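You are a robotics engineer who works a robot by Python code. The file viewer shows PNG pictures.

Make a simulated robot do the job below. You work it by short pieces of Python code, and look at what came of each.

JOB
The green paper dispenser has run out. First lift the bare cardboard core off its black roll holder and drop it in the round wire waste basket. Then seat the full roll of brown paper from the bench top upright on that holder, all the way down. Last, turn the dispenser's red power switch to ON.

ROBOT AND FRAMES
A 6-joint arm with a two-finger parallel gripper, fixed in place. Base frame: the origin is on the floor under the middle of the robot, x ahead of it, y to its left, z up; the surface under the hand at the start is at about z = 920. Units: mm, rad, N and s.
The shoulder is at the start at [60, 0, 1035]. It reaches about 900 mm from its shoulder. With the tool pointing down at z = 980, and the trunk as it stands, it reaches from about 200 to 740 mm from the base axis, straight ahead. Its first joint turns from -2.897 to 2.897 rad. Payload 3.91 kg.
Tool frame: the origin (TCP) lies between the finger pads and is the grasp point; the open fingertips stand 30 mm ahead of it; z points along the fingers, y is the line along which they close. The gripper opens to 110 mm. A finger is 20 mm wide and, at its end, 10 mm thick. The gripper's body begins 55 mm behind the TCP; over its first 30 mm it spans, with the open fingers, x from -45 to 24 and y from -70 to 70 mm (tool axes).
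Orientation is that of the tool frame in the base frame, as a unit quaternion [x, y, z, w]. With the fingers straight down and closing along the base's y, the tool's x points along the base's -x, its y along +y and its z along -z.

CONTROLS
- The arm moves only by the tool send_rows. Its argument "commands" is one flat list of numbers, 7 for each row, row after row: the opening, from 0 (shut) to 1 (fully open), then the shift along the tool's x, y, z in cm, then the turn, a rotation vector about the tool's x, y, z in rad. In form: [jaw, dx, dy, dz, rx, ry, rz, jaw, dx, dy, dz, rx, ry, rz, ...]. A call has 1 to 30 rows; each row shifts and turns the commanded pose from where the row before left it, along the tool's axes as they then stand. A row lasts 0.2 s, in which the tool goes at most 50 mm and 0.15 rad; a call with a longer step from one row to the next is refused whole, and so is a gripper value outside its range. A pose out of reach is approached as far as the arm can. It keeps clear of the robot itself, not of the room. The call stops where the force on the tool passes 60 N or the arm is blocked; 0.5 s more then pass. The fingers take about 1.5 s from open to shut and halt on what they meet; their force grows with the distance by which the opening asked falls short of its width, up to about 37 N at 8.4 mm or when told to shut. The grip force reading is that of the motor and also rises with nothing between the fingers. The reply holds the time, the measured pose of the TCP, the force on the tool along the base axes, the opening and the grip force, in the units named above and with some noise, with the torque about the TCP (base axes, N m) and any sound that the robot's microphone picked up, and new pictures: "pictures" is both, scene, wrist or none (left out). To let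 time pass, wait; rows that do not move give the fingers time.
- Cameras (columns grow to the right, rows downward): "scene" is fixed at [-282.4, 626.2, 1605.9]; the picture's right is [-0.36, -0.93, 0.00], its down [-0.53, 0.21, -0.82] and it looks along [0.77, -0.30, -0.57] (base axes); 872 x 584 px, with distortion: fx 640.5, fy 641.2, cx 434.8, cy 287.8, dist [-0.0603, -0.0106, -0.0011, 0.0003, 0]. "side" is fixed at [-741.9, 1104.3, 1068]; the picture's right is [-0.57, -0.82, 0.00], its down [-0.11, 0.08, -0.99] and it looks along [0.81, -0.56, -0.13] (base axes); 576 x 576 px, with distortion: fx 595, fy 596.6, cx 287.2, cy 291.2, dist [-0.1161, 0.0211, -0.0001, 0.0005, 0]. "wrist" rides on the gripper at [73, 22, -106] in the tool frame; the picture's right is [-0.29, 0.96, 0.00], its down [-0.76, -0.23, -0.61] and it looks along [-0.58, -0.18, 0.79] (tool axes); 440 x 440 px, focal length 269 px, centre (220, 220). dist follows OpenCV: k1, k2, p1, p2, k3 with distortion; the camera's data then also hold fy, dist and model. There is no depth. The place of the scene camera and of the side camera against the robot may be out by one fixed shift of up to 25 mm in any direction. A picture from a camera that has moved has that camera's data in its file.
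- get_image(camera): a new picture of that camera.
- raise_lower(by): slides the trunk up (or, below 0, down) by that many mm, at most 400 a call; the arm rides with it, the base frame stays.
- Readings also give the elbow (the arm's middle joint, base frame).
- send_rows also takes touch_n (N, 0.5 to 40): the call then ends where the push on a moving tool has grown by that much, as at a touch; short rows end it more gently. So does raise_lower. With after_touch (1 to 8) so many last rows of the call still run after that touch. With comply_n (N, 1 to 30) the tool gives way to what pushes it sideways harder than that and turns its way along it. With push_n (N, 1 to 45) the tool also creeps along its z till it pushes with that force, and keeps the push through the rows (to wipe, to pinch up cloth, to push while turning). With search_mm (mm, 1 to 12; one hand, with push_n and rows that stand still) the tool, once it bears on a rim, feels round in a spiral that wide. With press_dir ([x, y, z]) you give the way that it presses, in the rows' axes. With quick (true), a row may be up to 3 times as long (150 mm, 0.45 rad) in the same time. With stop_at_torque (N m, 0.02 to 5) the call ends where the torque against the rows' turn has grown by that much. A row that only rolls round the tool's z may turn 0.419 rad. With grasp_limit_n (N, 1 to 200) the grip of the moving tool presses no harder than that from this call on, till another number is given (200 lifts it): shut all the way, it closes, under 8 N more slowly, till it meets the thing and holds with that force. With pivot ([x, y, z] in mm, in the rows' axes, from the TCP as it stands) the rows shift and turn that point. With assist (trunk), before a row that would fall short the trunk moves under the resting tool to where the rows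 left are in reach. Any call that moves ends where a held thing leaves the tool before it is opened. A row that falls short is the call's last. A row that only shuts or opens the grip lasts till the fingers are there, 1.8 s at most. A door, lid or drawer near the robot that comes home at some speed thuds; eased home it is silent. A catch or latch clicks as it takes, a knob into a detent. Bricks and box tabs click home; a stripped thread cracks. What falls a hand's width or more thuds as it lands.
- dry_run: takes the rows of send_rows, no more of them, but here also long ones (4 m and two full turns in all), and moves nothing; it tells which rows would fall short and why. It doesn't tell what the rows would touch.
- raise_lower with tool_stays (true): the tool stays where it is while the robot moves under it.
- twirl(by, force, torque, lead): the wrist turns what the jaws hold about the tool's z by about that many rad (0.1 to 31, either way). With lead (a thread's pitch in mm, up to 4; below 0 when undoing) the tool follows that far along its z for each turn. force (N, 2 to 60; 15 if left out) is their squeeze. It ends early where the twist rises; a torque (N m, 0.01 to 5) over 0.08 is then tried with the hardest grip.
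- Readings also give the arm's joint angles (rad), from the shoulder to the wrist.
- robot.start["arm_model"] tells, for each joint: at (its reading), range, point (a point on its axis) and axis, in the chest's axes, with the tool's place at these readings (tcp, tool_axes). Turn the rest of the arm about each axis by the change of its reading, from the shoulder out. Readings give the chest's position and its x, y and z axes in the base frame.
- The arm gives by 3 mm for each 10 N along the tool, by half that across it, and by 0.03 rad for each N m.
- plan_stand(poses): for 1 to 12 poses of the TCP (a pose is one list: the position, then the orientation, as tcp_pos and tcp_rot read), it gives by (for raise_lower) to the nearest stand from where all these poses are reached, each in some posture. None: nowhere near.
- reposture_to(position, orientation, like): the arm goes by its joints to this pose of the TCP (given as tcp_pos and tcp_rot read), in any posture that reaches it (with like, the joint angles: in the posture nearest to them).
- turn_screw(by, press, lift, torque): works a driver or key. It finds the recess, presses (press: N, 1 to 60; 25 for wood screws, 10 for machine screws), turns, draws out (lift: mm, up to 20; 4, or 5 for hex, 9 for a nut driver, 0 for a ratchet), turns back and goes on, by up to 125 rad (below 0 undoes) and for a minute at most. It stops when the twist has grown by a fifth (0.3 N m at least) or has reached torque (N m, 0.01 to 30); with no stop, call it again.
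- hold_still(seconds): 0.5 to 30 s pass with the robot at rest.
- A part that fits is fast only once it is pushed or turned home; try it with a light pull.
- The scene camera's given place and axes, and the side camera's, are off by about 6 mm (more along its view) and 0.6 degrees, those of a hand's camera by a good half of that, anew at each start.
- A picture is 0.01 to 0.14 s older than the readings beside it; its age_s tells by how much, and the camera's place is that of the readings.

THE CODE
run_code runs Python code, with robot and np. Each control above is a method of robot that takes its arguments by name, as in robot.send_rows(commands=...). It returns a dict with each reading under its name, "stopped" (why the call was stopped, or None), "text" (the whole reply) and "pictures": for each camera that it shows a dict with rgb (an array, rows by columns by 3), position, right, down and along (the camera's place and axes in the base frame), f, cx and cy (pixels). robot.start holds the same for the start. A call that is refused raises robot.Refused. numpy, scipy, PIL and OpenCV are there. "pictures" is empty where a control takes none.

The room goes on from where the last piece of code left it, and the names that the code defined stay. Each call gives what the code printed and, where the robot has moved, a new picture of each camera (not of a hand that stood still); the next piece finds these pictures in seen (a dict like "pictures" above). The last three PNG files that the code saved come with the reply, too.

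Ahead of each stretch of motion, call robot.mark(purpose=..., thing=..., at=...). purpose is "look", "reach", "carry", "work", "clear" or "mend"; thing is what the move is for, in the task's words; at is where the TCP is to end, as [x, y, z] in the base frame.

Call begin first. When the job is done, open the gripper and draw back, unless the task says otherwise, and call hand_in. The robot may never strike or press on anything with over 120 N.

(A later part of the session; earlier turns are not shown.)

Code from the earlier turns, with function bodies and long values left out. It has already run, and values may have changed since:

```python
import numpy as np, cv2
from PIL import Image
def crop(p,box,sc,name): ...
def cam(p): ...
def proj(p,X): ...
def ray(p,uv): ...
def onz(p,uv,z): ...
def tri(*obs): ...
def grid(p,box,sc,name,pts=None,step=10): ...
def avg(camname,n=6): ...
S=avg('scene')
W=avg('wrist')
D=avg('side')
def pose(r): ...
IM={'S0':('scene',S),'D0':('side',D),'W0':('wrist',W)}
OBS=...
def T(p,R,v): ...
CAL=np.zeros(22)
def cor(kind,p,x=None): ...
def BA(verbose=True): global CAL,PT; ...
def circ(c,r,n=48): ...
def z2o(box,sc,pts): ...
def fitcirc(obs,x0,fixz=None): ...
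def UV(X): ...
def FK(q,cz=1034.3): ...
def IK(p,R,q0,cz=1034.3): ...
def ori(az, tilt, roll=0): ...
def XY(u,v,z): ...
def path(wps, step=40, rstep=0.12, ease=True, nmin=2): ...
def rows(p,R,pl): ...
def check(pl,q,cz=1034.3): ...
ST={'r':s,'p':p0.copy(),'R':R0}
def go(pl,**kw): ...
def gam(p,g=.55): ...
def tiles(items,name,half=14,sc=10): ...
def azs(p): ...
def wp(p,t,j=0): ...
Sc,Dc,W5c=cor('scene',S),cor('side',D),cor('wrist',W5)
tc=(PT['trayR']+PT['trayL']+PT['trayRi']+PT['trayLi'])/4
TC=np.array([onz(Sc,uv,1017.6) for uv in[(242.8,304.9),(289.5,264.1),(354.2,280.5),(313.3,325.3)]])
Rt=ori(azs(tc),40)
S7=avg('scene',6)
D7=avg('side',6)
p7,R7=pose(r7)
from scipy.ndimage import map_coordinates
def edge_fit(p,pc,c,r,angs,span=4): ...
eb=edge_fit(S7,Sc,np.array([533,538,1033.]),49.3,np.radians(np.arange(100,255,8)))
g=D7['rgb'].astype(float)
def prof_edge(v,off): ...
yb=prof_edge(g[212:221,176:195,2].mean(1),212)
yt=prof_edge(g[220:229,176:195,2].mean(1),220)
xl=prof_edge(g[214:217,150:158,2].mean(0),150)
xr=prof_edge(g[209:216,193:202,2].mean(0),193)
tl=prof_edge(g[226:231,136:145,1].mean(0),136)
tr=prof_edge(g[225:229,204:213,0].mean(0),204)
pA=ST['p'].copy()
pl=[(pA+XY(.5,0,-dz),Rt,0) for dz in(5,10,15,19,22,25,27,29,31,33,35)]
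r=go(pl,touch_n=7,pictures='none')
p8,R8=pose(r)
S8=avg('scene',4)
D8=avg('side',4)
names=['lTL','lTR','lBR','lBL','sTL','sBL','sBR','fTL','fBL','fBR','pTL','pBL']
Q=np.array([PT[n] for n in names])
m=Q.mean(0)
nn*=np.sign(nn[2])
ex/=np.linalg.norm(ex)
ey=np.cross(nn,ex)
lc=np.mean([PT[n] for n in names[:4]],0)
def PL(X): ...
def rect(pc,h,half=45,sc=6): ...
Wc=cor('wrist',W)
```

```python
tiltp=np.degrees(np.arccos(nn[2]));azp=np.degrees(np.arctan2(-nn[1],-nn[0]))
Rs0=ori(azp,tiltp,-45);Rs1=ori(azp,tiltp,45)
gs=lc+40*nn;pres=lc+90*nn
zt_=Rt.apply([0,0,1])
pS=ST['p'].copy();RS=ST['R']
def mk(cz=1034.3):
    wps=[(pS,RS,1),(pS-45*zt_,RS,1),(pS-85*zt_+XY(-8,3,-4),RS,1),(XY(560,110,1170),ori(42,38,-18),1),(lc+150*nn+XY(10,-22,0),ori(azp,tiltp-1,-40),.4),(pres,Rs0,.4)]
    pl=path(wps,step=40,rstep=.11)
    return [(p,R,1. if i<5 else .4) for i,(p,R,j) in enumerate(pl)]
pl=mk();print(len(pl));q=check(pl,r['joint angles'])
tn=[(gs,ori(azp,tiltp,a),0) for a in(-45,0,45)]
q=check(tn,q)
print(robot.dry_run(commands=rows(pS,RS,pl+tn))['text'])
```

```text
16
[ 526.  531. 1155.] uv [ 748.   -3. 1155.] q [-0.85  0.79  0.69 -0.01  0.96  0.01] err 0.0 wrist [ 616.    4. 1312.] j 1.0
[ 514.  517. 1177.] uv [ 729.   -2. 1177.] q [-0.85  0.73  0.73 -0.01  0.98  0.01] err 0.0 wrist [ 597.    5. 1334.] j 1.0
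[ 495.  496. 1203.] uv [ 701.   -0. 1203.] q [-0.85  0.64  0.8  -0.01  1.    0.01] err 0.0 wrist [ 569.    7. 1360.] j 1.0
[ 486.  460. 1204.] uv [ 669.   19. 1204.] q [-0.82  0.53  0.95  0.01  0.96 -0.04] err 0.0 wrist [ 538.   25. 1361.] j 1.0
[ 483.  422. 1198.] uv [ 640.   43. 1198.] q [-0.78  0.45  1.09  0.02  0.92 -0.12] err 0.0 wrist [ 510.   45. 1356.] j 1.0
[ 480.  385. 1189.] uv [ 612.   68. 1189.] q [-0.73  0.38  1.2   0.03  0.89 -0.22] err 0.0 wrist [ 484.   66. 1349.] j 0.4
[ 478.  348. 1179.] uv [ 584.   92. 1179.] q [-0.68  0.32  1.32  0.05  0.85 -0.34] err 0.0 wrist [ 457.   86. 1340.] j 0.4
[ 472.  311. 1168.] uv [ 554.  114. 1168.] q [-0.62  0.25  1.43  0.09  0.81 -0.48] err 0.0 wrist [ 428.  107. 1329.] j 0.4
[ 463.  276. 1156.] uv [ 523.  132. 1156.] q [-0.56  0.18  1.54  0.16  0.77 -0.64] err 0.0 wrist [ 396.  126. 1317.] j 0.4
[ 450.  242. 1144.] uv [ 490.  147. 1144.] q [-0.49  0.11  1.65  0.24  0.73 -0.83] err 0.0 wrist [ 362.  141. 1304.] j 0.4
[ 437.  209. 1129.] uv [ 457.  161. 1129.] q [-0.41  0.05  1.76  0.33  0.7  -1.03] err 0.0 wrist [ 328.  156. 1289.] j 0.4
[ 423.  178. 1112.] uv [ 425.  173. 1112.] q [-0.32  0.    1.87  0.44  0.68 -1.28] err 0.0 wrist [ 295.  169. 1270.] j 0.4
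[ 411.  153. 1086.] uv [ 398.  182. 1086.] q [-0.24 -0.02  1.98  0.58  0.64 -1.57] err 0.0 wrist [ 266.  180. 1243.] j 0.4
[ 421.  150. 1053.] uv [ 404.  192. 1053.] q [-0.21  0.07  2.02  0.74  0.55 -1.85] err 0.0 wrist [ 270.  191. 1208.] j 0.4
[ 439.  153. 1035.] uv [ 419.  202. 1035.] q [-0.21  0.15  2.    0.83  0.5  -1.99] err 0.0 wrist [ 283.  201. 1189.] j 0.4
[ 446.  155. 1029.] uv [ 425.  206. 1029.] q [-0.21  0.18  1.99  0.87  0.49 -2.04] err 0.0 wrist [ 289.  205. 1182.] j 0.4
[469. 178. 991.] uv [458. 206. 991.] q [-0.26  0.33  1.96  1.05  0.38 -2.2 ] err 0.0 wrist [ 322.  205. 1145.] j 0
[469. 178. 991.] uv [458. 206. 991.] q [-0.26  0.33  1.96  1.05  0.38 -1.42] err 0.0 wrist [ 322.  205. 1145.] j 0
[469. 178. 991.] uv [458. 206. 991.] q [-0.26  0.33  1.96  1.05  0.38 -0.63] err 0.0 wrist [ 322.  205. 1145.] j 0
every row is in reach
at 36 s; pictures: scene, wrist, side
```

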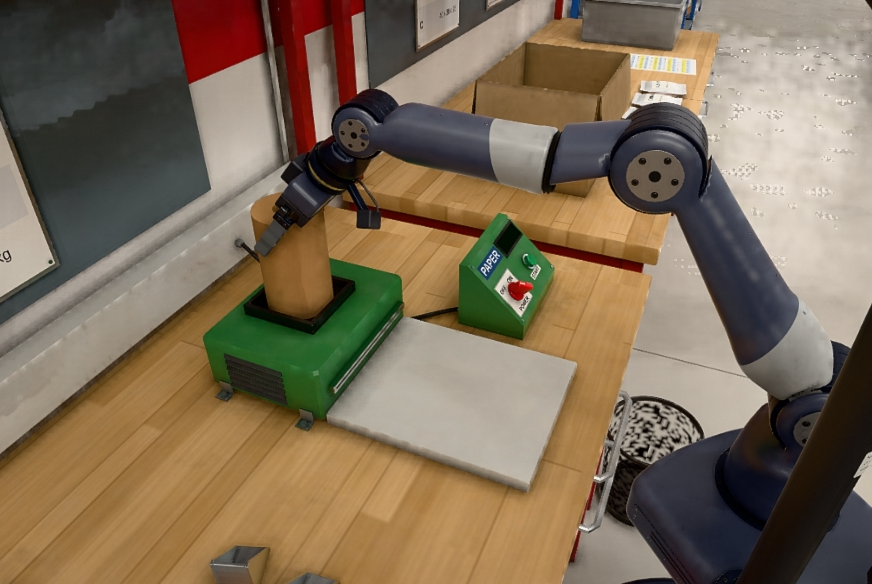

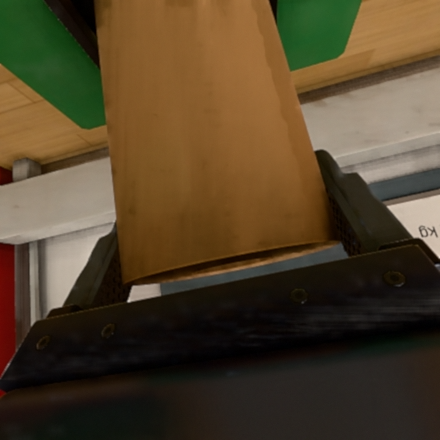

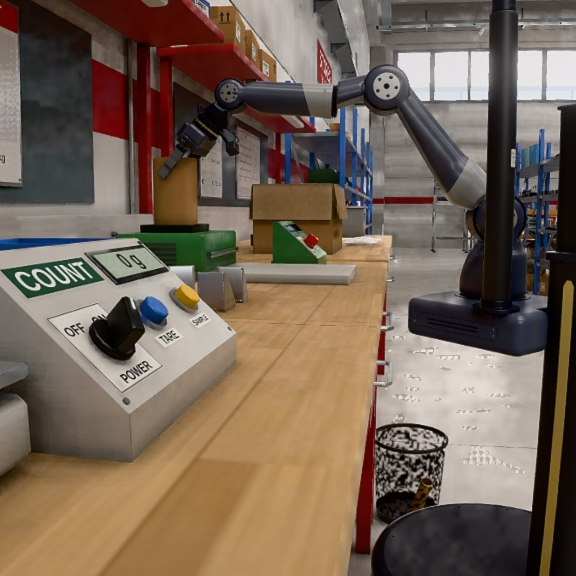

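```python
pS=np.array([pA[0]+.35,pA[1]+.35,p8[2]]);RS=Rt;ST['p'],ST['R']=pS.copy(),RS
pl=mk()
robot.mark(purpose="clear",thing="full roll of brown paper",at=pS.tolist())
r=go([(pS,RS,1)],pictures='none')
if r['stopped'] is None and r['width']>107:
    robot.mark(purpose="reach",thing="red power switch",at=gs.tolist())
    r=go(pl,pictures='none')
    r9=r;p9,R9=pose(r);W9=avg('wrist',5);S9=avg('scene',5);D9=avg('side',5)
    W9c=cor('wrist',W9)
    Image.fromarray(np.hstack([rect(W9c,h) for h in(0,29)])).save('a.png')
    grid(gam(S9,.7),(225,170,385,345),6,'b.png')
    grid(W9,(100,60,340,300),4.5,'c.png',proj(W9c,[PT[n] for n in names]),20)
```

```text
t: 36.8
tcp_pos: [531.9, 535.4, 1144.2]
tcp_rot: [-0.387, 0.857, 0.138, 0.312]
wrist_force: [0.6, -1.3, 0.3]
mean force: [0.08, 0.16, -0.61]
torque: [0.0, -0.01, -0.02]
width: 110.2
grip_force: 0.1
joint angles: [-0.85, 0.81, 0.0, 0.686, -0.005, 0.948, 0.003]
elbow: [221.3, 184.4, 1308.3]
joints allow a turn about the tool's z of: [2.967, -2.967]
trunk travel left (down, up): [-475.0, 115.0]
chest position: [0.9, 2.2, 1034.9]
chest axes: [[1.0, 0.0, -0.0007], [0.0, 1.0, -0.0016], [0.0007, 0.0016, 1.0]]
dev [-2.8 -0.8 -0.8] [-0.005 -0.002  0.001]
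t: 40.4
tcp_pos: [443.8, 154.5, 1027.8]
tcp_rot: [-0.658, 0.665, -0.002, 0.354]
wrist_force: [-0.2, 0.1, 1.0]
torque: [-0.03, 0.01, -0.01]
width: 43.8
grip_force: 0.0
joint angles: [-0.204, 0.175, 0.0, 2.005, 0.88, 0.482, -2.053]
elbow: [94.5, 9.1, 1398.7]
joints allow a turn about the tool's z of: [5.061, -0.873]
trunk travel left (down, up): [-475.0, 115.0]
chest position: [0.5, 1.6, 1035.8]
chest axes: [[1.0, 0.0, -0.0004], [0.0, 1.0, -0.0006], [0.0004, 0.0006, 1.0]]
dev [-2.  -0.2 -0.8] [ 0.001 -0.001 -0.002]
at 40 s; pictures: scene, wrist, side, a.png, b.png, c.png
```

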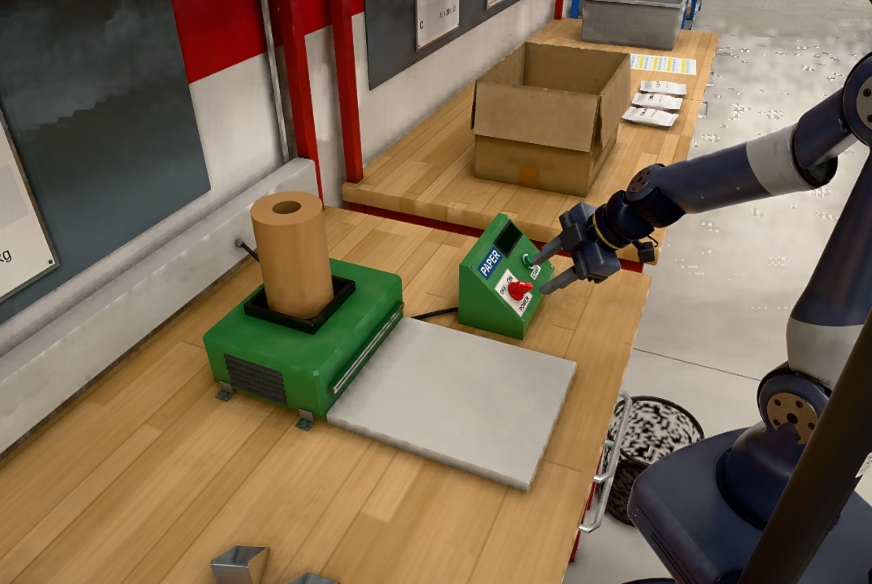

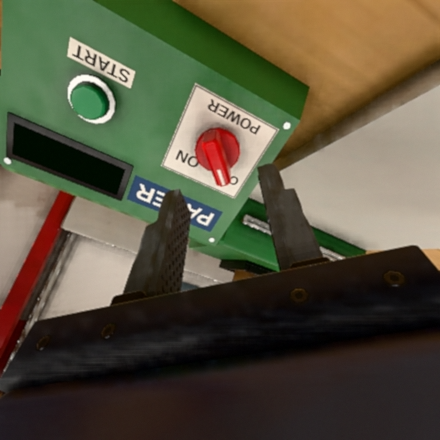

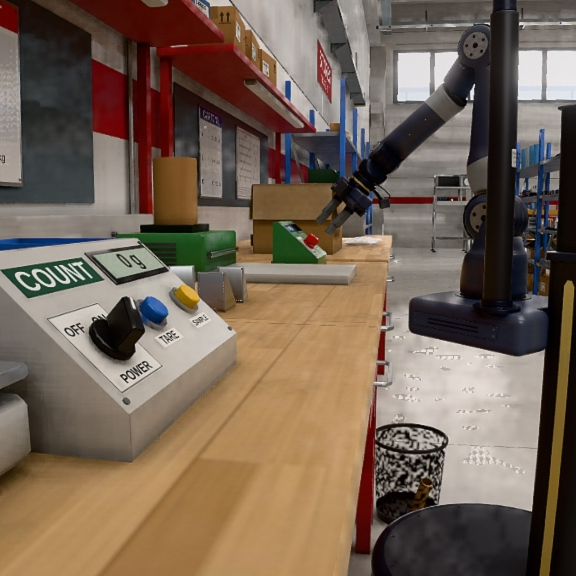

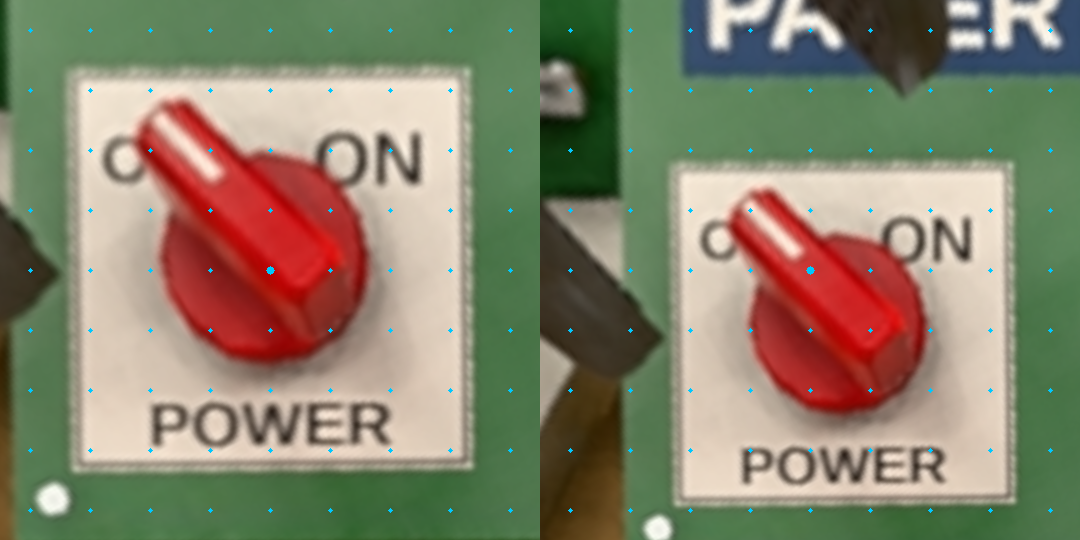

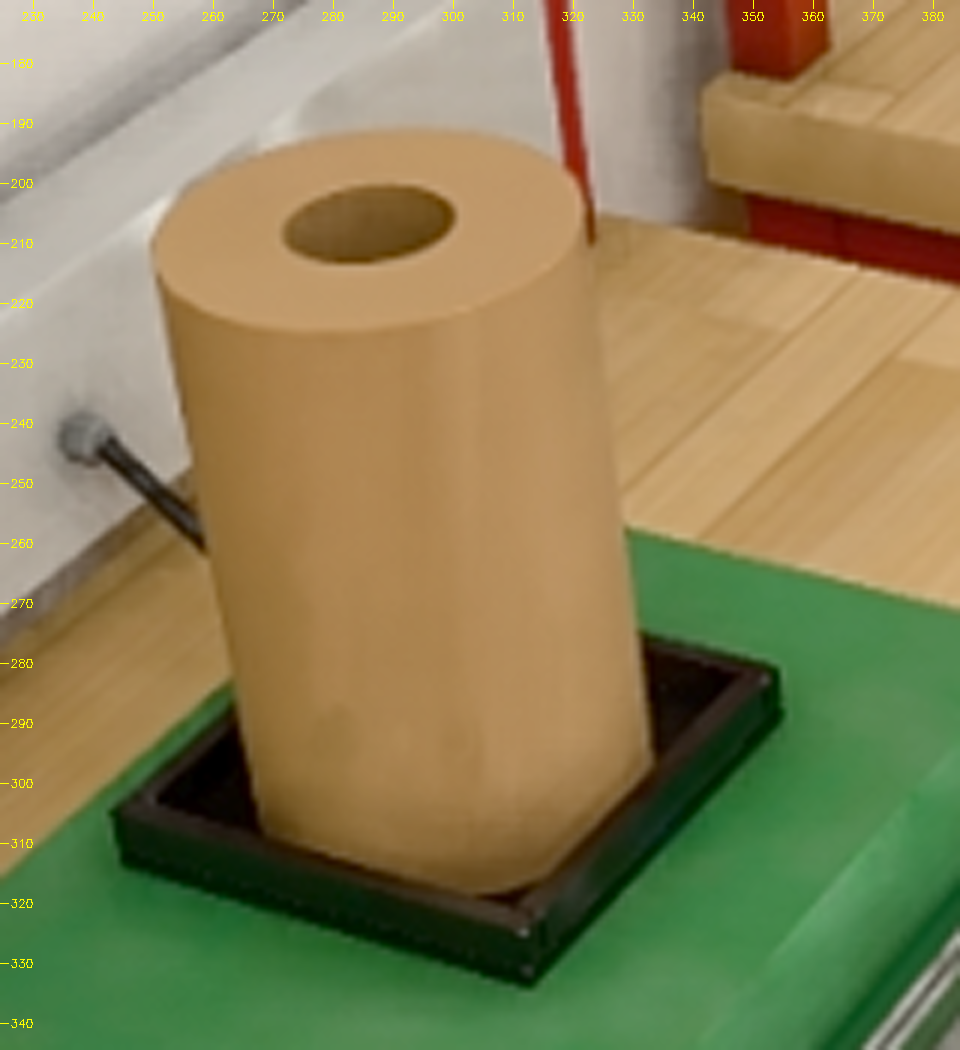

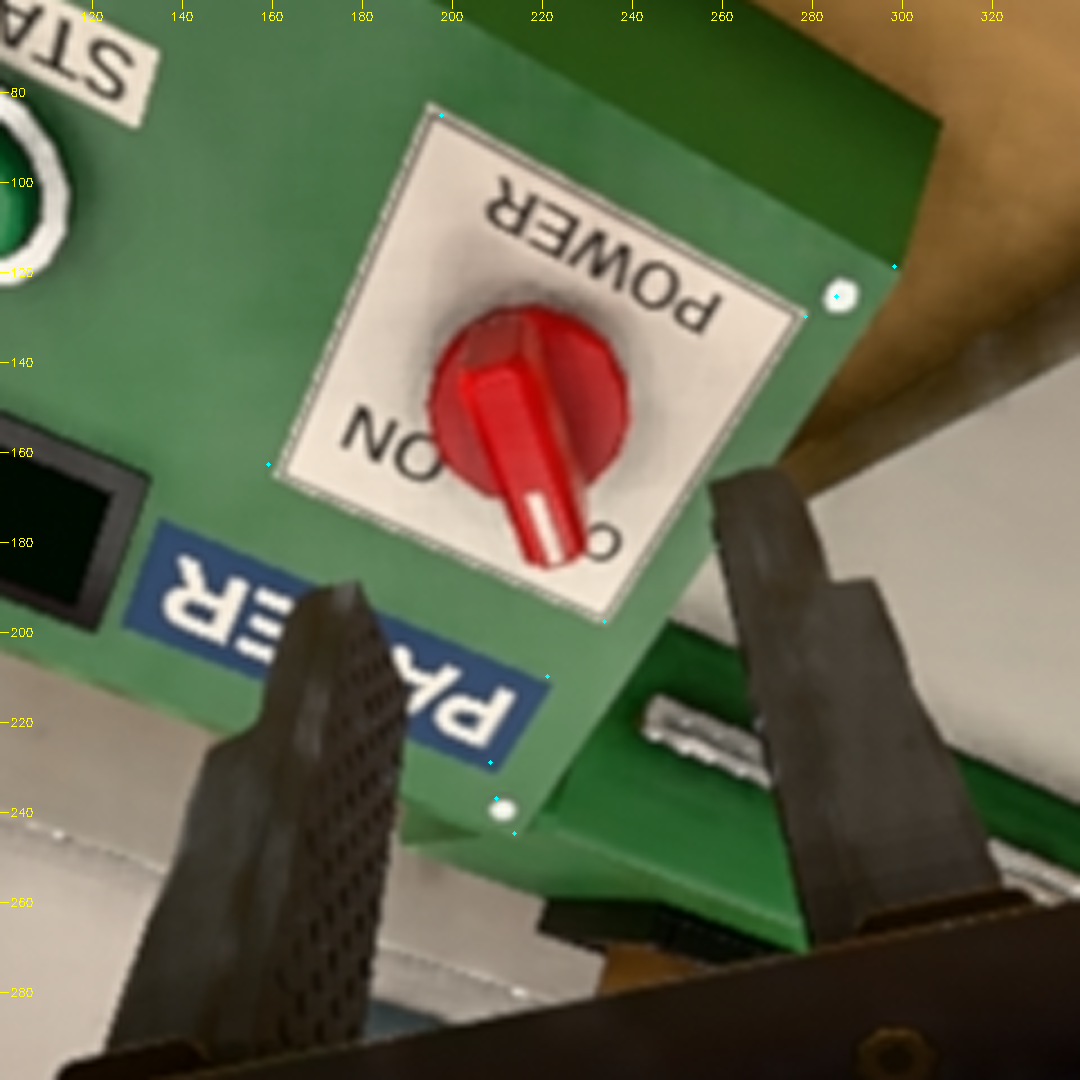

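```python
IM['W9']=('wrist',W9)
for n,xy in dict(lBR=(428,102),lBL=(808,316),lTL=(605,625),lTR=(272,475),sBL=(841,296),sTL=(503,810),pTL=(497,774),pBL=(551,683),fBL=(900,268),gFL=(943,123),dBL=(151,479),dTL=(97,633)).items():
    OBS[n]['W9']=tuple(z2o((100,60),4.5,[xy])[0])
BA(False);print(CAL.round(4))
Sc,Dc,W9c,Wc=cor('scene',S),cor('side',D),cor('wrist',W9),cor('wrist',W)
for n in names:print(n,PT[n].round(1),[ (k,round(float(np.linalg.norm(proj(cor(*IM[k]),PT[n])[0]-uv)),1)) for k,uv in OBS[n].items()])
nm=['lTL','lTR','lBR','lBL','pTL','pBL','fTL','fBL','fBR']
Q=np.array([PT[n] for n in nm]);m=Q.mean(0);nn=np.linalg.svd(Q-m)[2][2];nn*=np.sign(nn[2])
print('tilt',np.degrees(np.arccos(nn[2])),'az',np.degrees(np.arctan2(-nn[1],-nn[0])),((Q-m)@nn).round(1))
ex=np.cross([0,0,1],nn);ex/=np.linalg.norm(ex);ey=np.cross(nn,ex)
lc=np.mean([PT[n] for n in names[:4]],0);print(lc,'in tool',R9.inv().apply(lc-p9))
# white mark and blade end
mk9=z2o((100,60),4.5,[(544,528)])[0]
X,e=tri((W9c,mk9),(Wc,(219.8,216.5)),(Sc,(521.8,282.8)));print('mark',PL(X),e)
Image.fromarray(np.vstack([np.hstack([rect(W9c,h) for h in(5,27)]),np.hstack([rect(Wc,27),rect(Sc,27)])])).save('a.png')
print('roll top',tri((Sc,(286,206.8)),(Dc,(175,157))))
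```

```text
[  1.2277   1.7813 -22.9638  -0.0959   0.4833   2.3512   0.0063   0.0086  -0.0033   0.0441   0.3094  -0.887   -0.0001   0.0015  -0.0004  -1.4093  -4.9614
  -0.7      0.0006  -0.0024  -0.0062  -2.8594]
lTL [482.1 236.7 983.6] [('S0', 0.1), ('W0', 0.1), ('W9', 0.1)]
lTR [528.8 189.3 983.5] [('S0', 0.3), ('W0', 0.2), ('W9', 0.1)]
lBR [494.5 155.3 938.9] [('S0', 0.1), ('W0', 0.7), ('W9', 0.2)]
lBL [447.2 202.3 939.6] [('S0', 0.1), ('W0', 0.1), ('W9', 0.1)]
sTL [ 505.7  264.4 1017.5] [('S0', 0.5), ('W0', 0.5), ('W9', 0.1)]
sBL [442.3 200.8 936.9] [('S0', 0.3), ('W0', 0.2), ('W9', 0.2)]
sBR [562.   80.2 940.1] [('S0', 0.1), ('W0', 0.1)]
fTL [ 506.   273.3 1020.4] [('S0', 0.3), ('W0', 0.1), ('D0', 0.2)]
fBL [434.8 202.7 930.1] [('S0', 0.6), ('W0', 0.1), ('D0', 0.6), ('W9', 0.1)]
fBR [567.4  69.7 930.1] [('S0', 0.7), ('W0', 0.5), ('D0', 0.3)]
pTL [ 505.7  257.  1011.9] [('S0', 0.3), ('W0', 0.3), ('W9', 0.1)]
pBL [493.2 243.8 994.6] [('S0', 0.1), ('W0', 0.2), ('W9', 0.0)]
tilt 42.1336052502233 az 45.085672489397155 [ 0.4  0.7  0.   0.7  0.5 -0.1 -1.1 -0.8 -0.4]
[488.15312201 195.89726801 961.41374376] in tool [-0.05852117 -2.0768212  89.909686  ]
mark [-6.1  6.6 29.5] [0.2, 0.6, 0.5]
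roll top (array([ 528.5,  539.9, 1168.8]), [0.0, 0.0])
at 40 s; pictures: a.png
```

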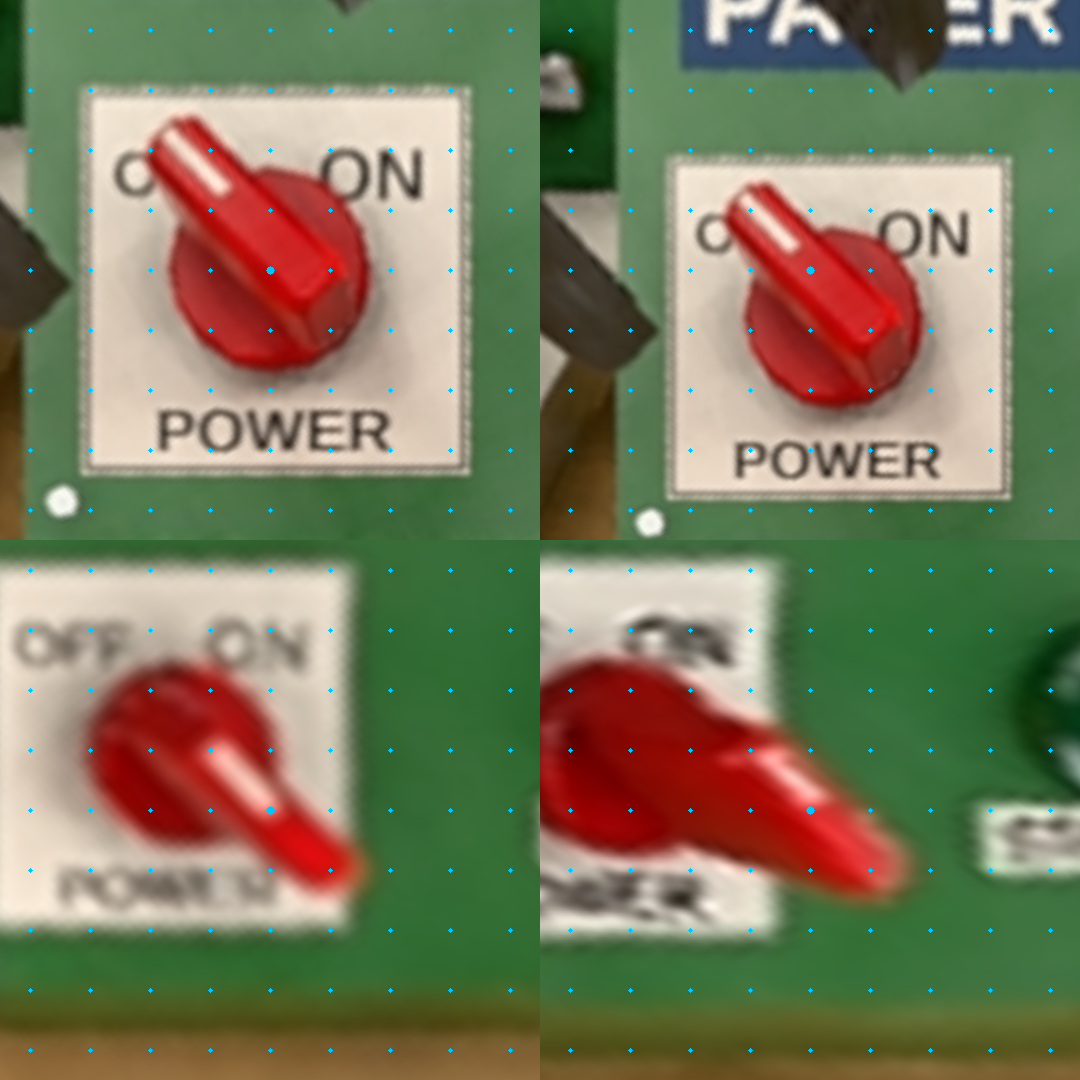

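```python
tiltp,azp=42.0,45.0
Rs0=ori(azp,tiltp,-44);nn=-Rs0.apply([0,0,1])
kc=lc+.4*ex-.4*ey
gs=kc+41*nn
off=ST['p']-p9
robot.mark(purpose="reach",thing="red power switch",at=gs.tolist())
pl=path([(ST['p'],ST['R'],.4),(gs+off,Rs0,.4)],step=20)
pl=[(p,R,.27) for p,R,j in pl]
r=go(pl+[(gs+off,Rs0,0)],grasp_limit_n=22,pictures='none')
r10=r;p10,R10=pose(r);print('knob in tool',R10.inv().apply(kc-p10))
```

```text
t: 42.8
tcp_pos: [468.9, 176.1, 992.0]
tcp_rot: [-0.655, 0.665, 0.002, 0.359]
wrist_force: [1.4, -1.1, 0.5]
torque: [-0.2, 0.05, -0.09]
width: 10.9
grip_force: 20.2
joint angles: [-0.246, 0.326, 0.0, 1.967, 1.1, 0.396, -2.253]
elbow: [148.3, 22.2, 1388.9]
joints allow a turn about the tool's z of: [5.236, -0.698]
trunk travel left (down, up): [-475.0, 115.0]
chest position: [0.8, 1.6, 1035.8]
chest axes: [[1.0, 0.0, -0.0007], [0.0, 1.0, -0.0006], [0.0007, 0.0006, 1.0]]
dev [-1.9 -0.1 -0.4] [-0.001 -0.003  0.001]
knob in tool [ 0.25899313  0.3068354  41.20741257]
at 43 s; pictures: scene, wrist, side
```

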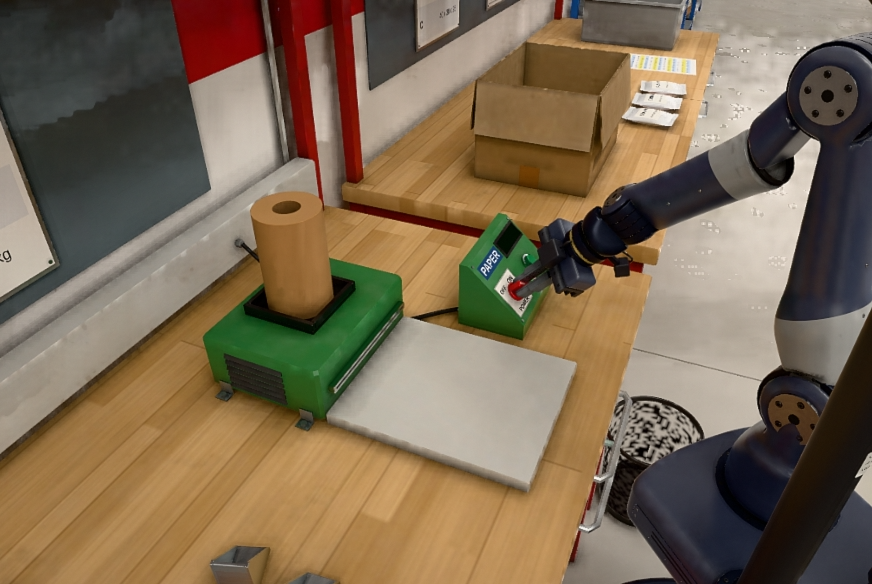

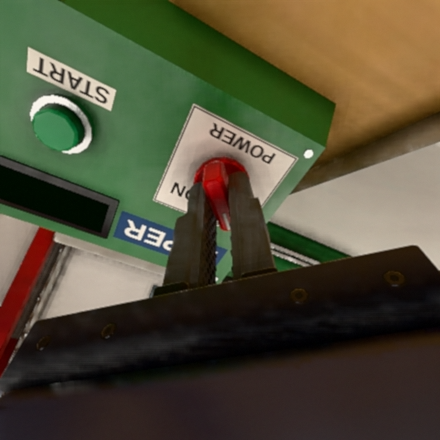

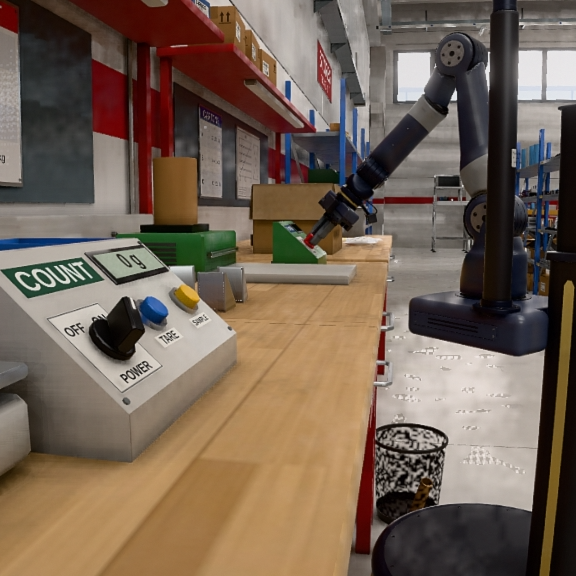

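```python
robot.mark(purpose="work",thing="red power switch, turned to ON",at=gs.tolist())
pG=ST['p'].copy()
pl=[(pG,ori(azp,tiltp,a),0) for a in(-39,-30,-20,-10,0,10,20,29,37,42,45)]
r=go(pl,stop_at_torque=.6,pictures='none')
r11=r;p11,R11=pose(r);print('turned',np.degrees((R10.inv()*R11).as_rotvec()).round(1))
```

```text
t: 45.3
tcp_pos: [469.0, 174.8, 992.4]
tcp_rot: [0.001, 0.933, 0.254, 0.255]
wrist_force: [4.7, -0.3, -0.1]
torque: [0.03, -0.12, 0.08]
width: 10.9
grip_force: 20.3
joint angles: [-0.244, 0.326, 0.0, 1.967, 1.101, 0.396, -0.702]
elbow: [148.3, 22.2, 1388.9]
joints allow a turn about the tool's z of: [3.665, -2.269]
trunk travel left (down, up): [-475.0, 115.0]
chest position: [0.6, 0.4, 1035.7]
chest axes: [[1.0, -0.0001, -0.0009], [0.0001, 1.0, -0.0005], [0.0009, 0.0005, 1.0]]
heard: click
dev [-1.8 -1.4  0. ] [ 0.002 -0.003 -0.002]
turned [ 0.  -0.1 89.2]
at 45 s; pictures: scene, wrist, side
```

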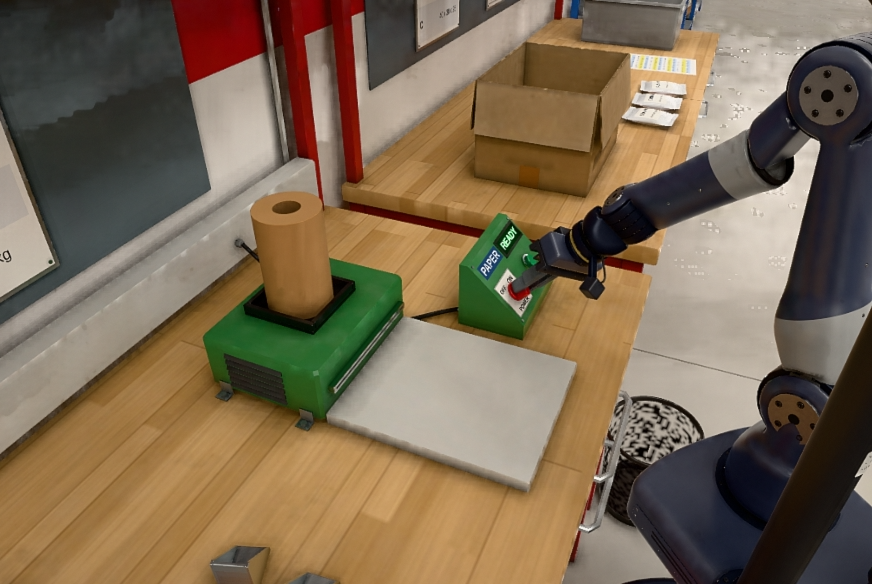

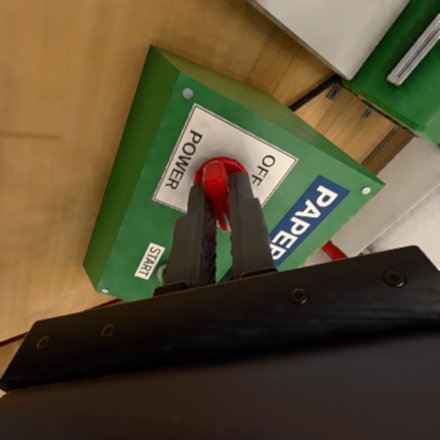

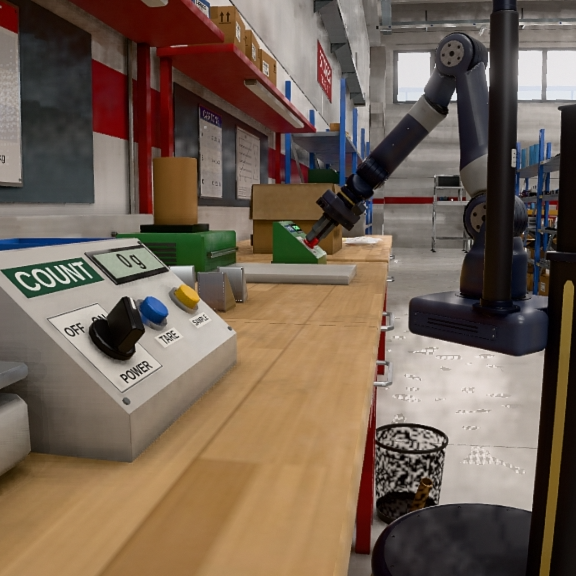

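```python
RG=ST['R'];end=pG+90*nn+[0,0,55]
robot.mark(purpose="clear",thing="red power switch",at=end.tolist())
pl=path([(pG,RG,.3),(pG+45*nn,RG,.3),(end,RG,1)],step=30)
pl=[(pG,RG,.3)]+[(p,R,.3 if i<2 else 1.) for i,(p,R,j) in enumerate(pl)]+[(end,RG,1.)]
d=robot.dry_run(commands=rows(ST['p'],ST['R'],pl));print(d['text'])
if 'every row' in d['text']:
    r=go(pl,pictures='none')
    SE=avg('scene',5);DE=avg('side',5);WE=avg('wrist',4)
    Image.fromarray(np.hstack([rect(cor('wrist',WE),29.5),rect(cor('scene',SE),29.5)])).save('a.png')
    grid(gam(DE,.7),(130,140,240,245),8,'b.png',proj(Dc,circ([536.6,538.3,1165],49.5,16)))
    grid(SE,(190,170,570,440),3,'c.png',proj(Sc,circ([536.6,538.3,1165],49.5,24)),20)
```

```text
every row is in reach
t: 49.0
tcp_pos: [426.8, 132.0, 1113.5]
tcp_rot: [0.001, 0.933, 0.254, 0.256]
wrist_force: [-0.6, -0.1, -0.2]
torque: [-0.01, 0.02, 0.01]
width: 109.8
grip_force: 0.1
joint angles: [-0.129, -0.026, 0.0, 1.913, 0.648, 0.74, -0.241]
elbow: [20.9, -6.8, 1396.0]
joints allow a turn about the tool's z of: [3.142, -2.618]
trunk travel left (down, up): [-475.0, 115.0]
chest position: [0.2, 0.9, 1034.5]
chest axes: [[1.0, 0.0, -0.0001], [0.0, 1.0, -0.0005], [0.0001, 0.0005, 1.0]]
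dev [-1.4 -1.6 -0.8] [ 0.002 -0.005 -0.003]
at 49 s; pictures: scene, wrist, side, a.png, b.png, c.png
```

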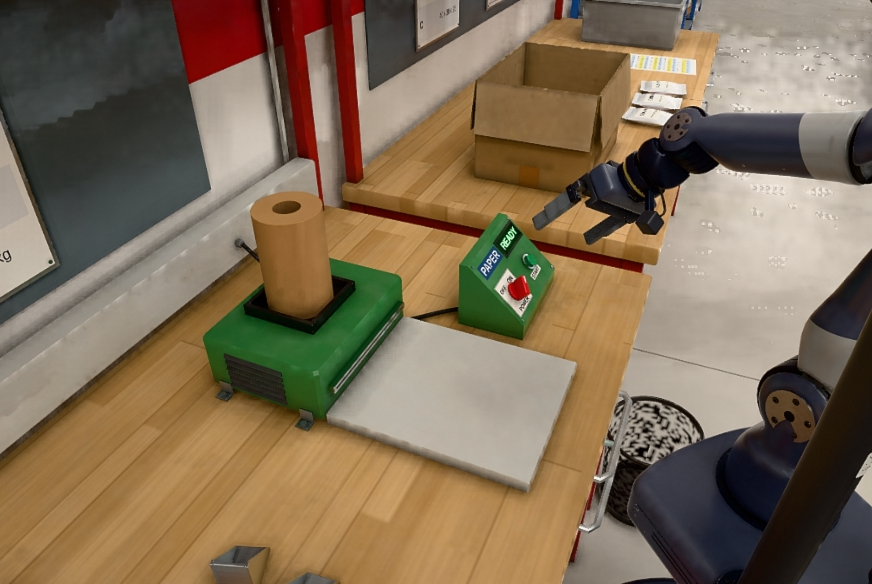

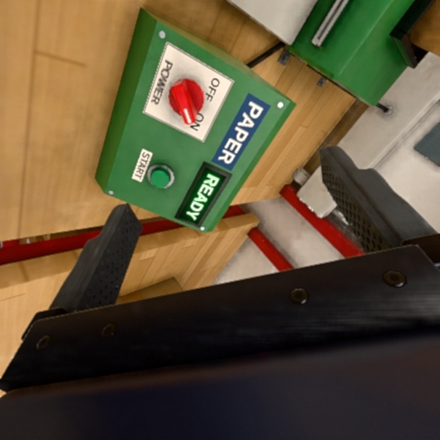

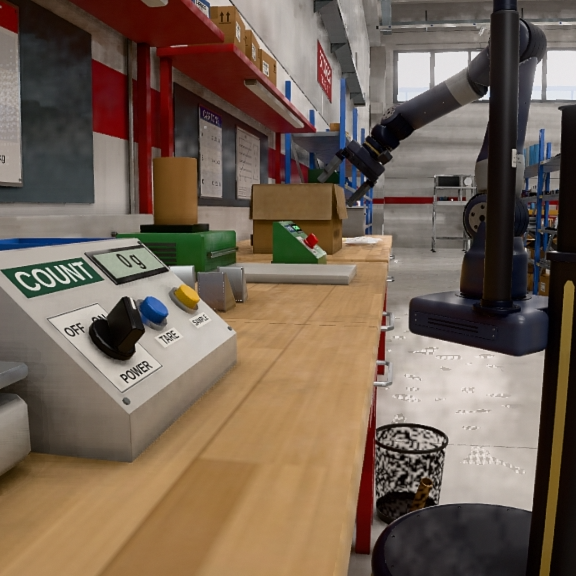

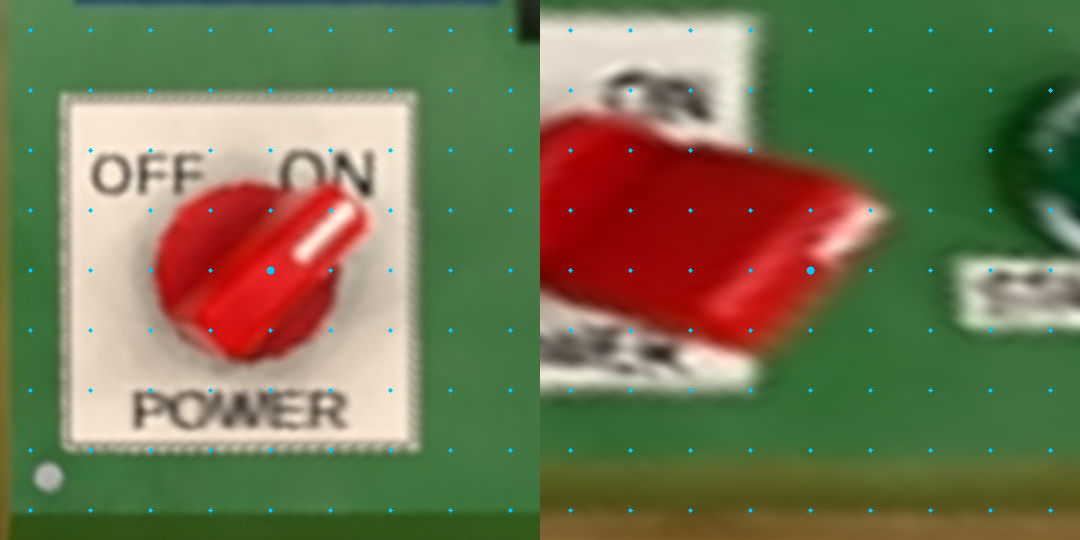

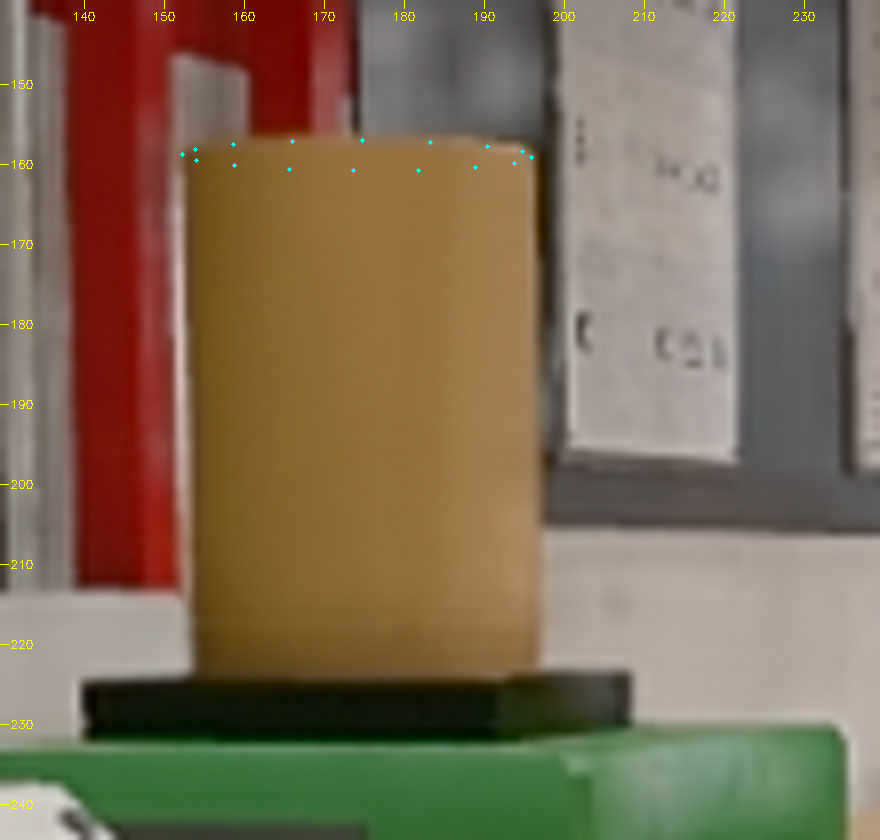

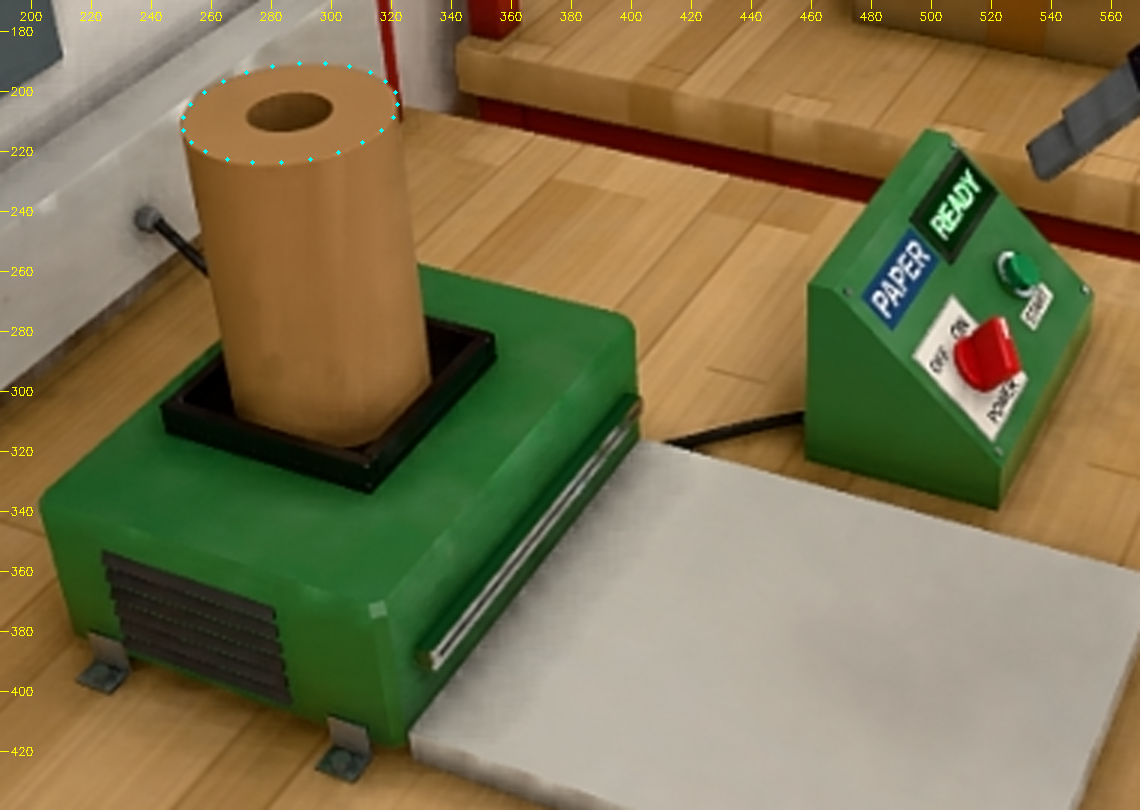

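Request:
hand_in()

```text
Handed in.
```

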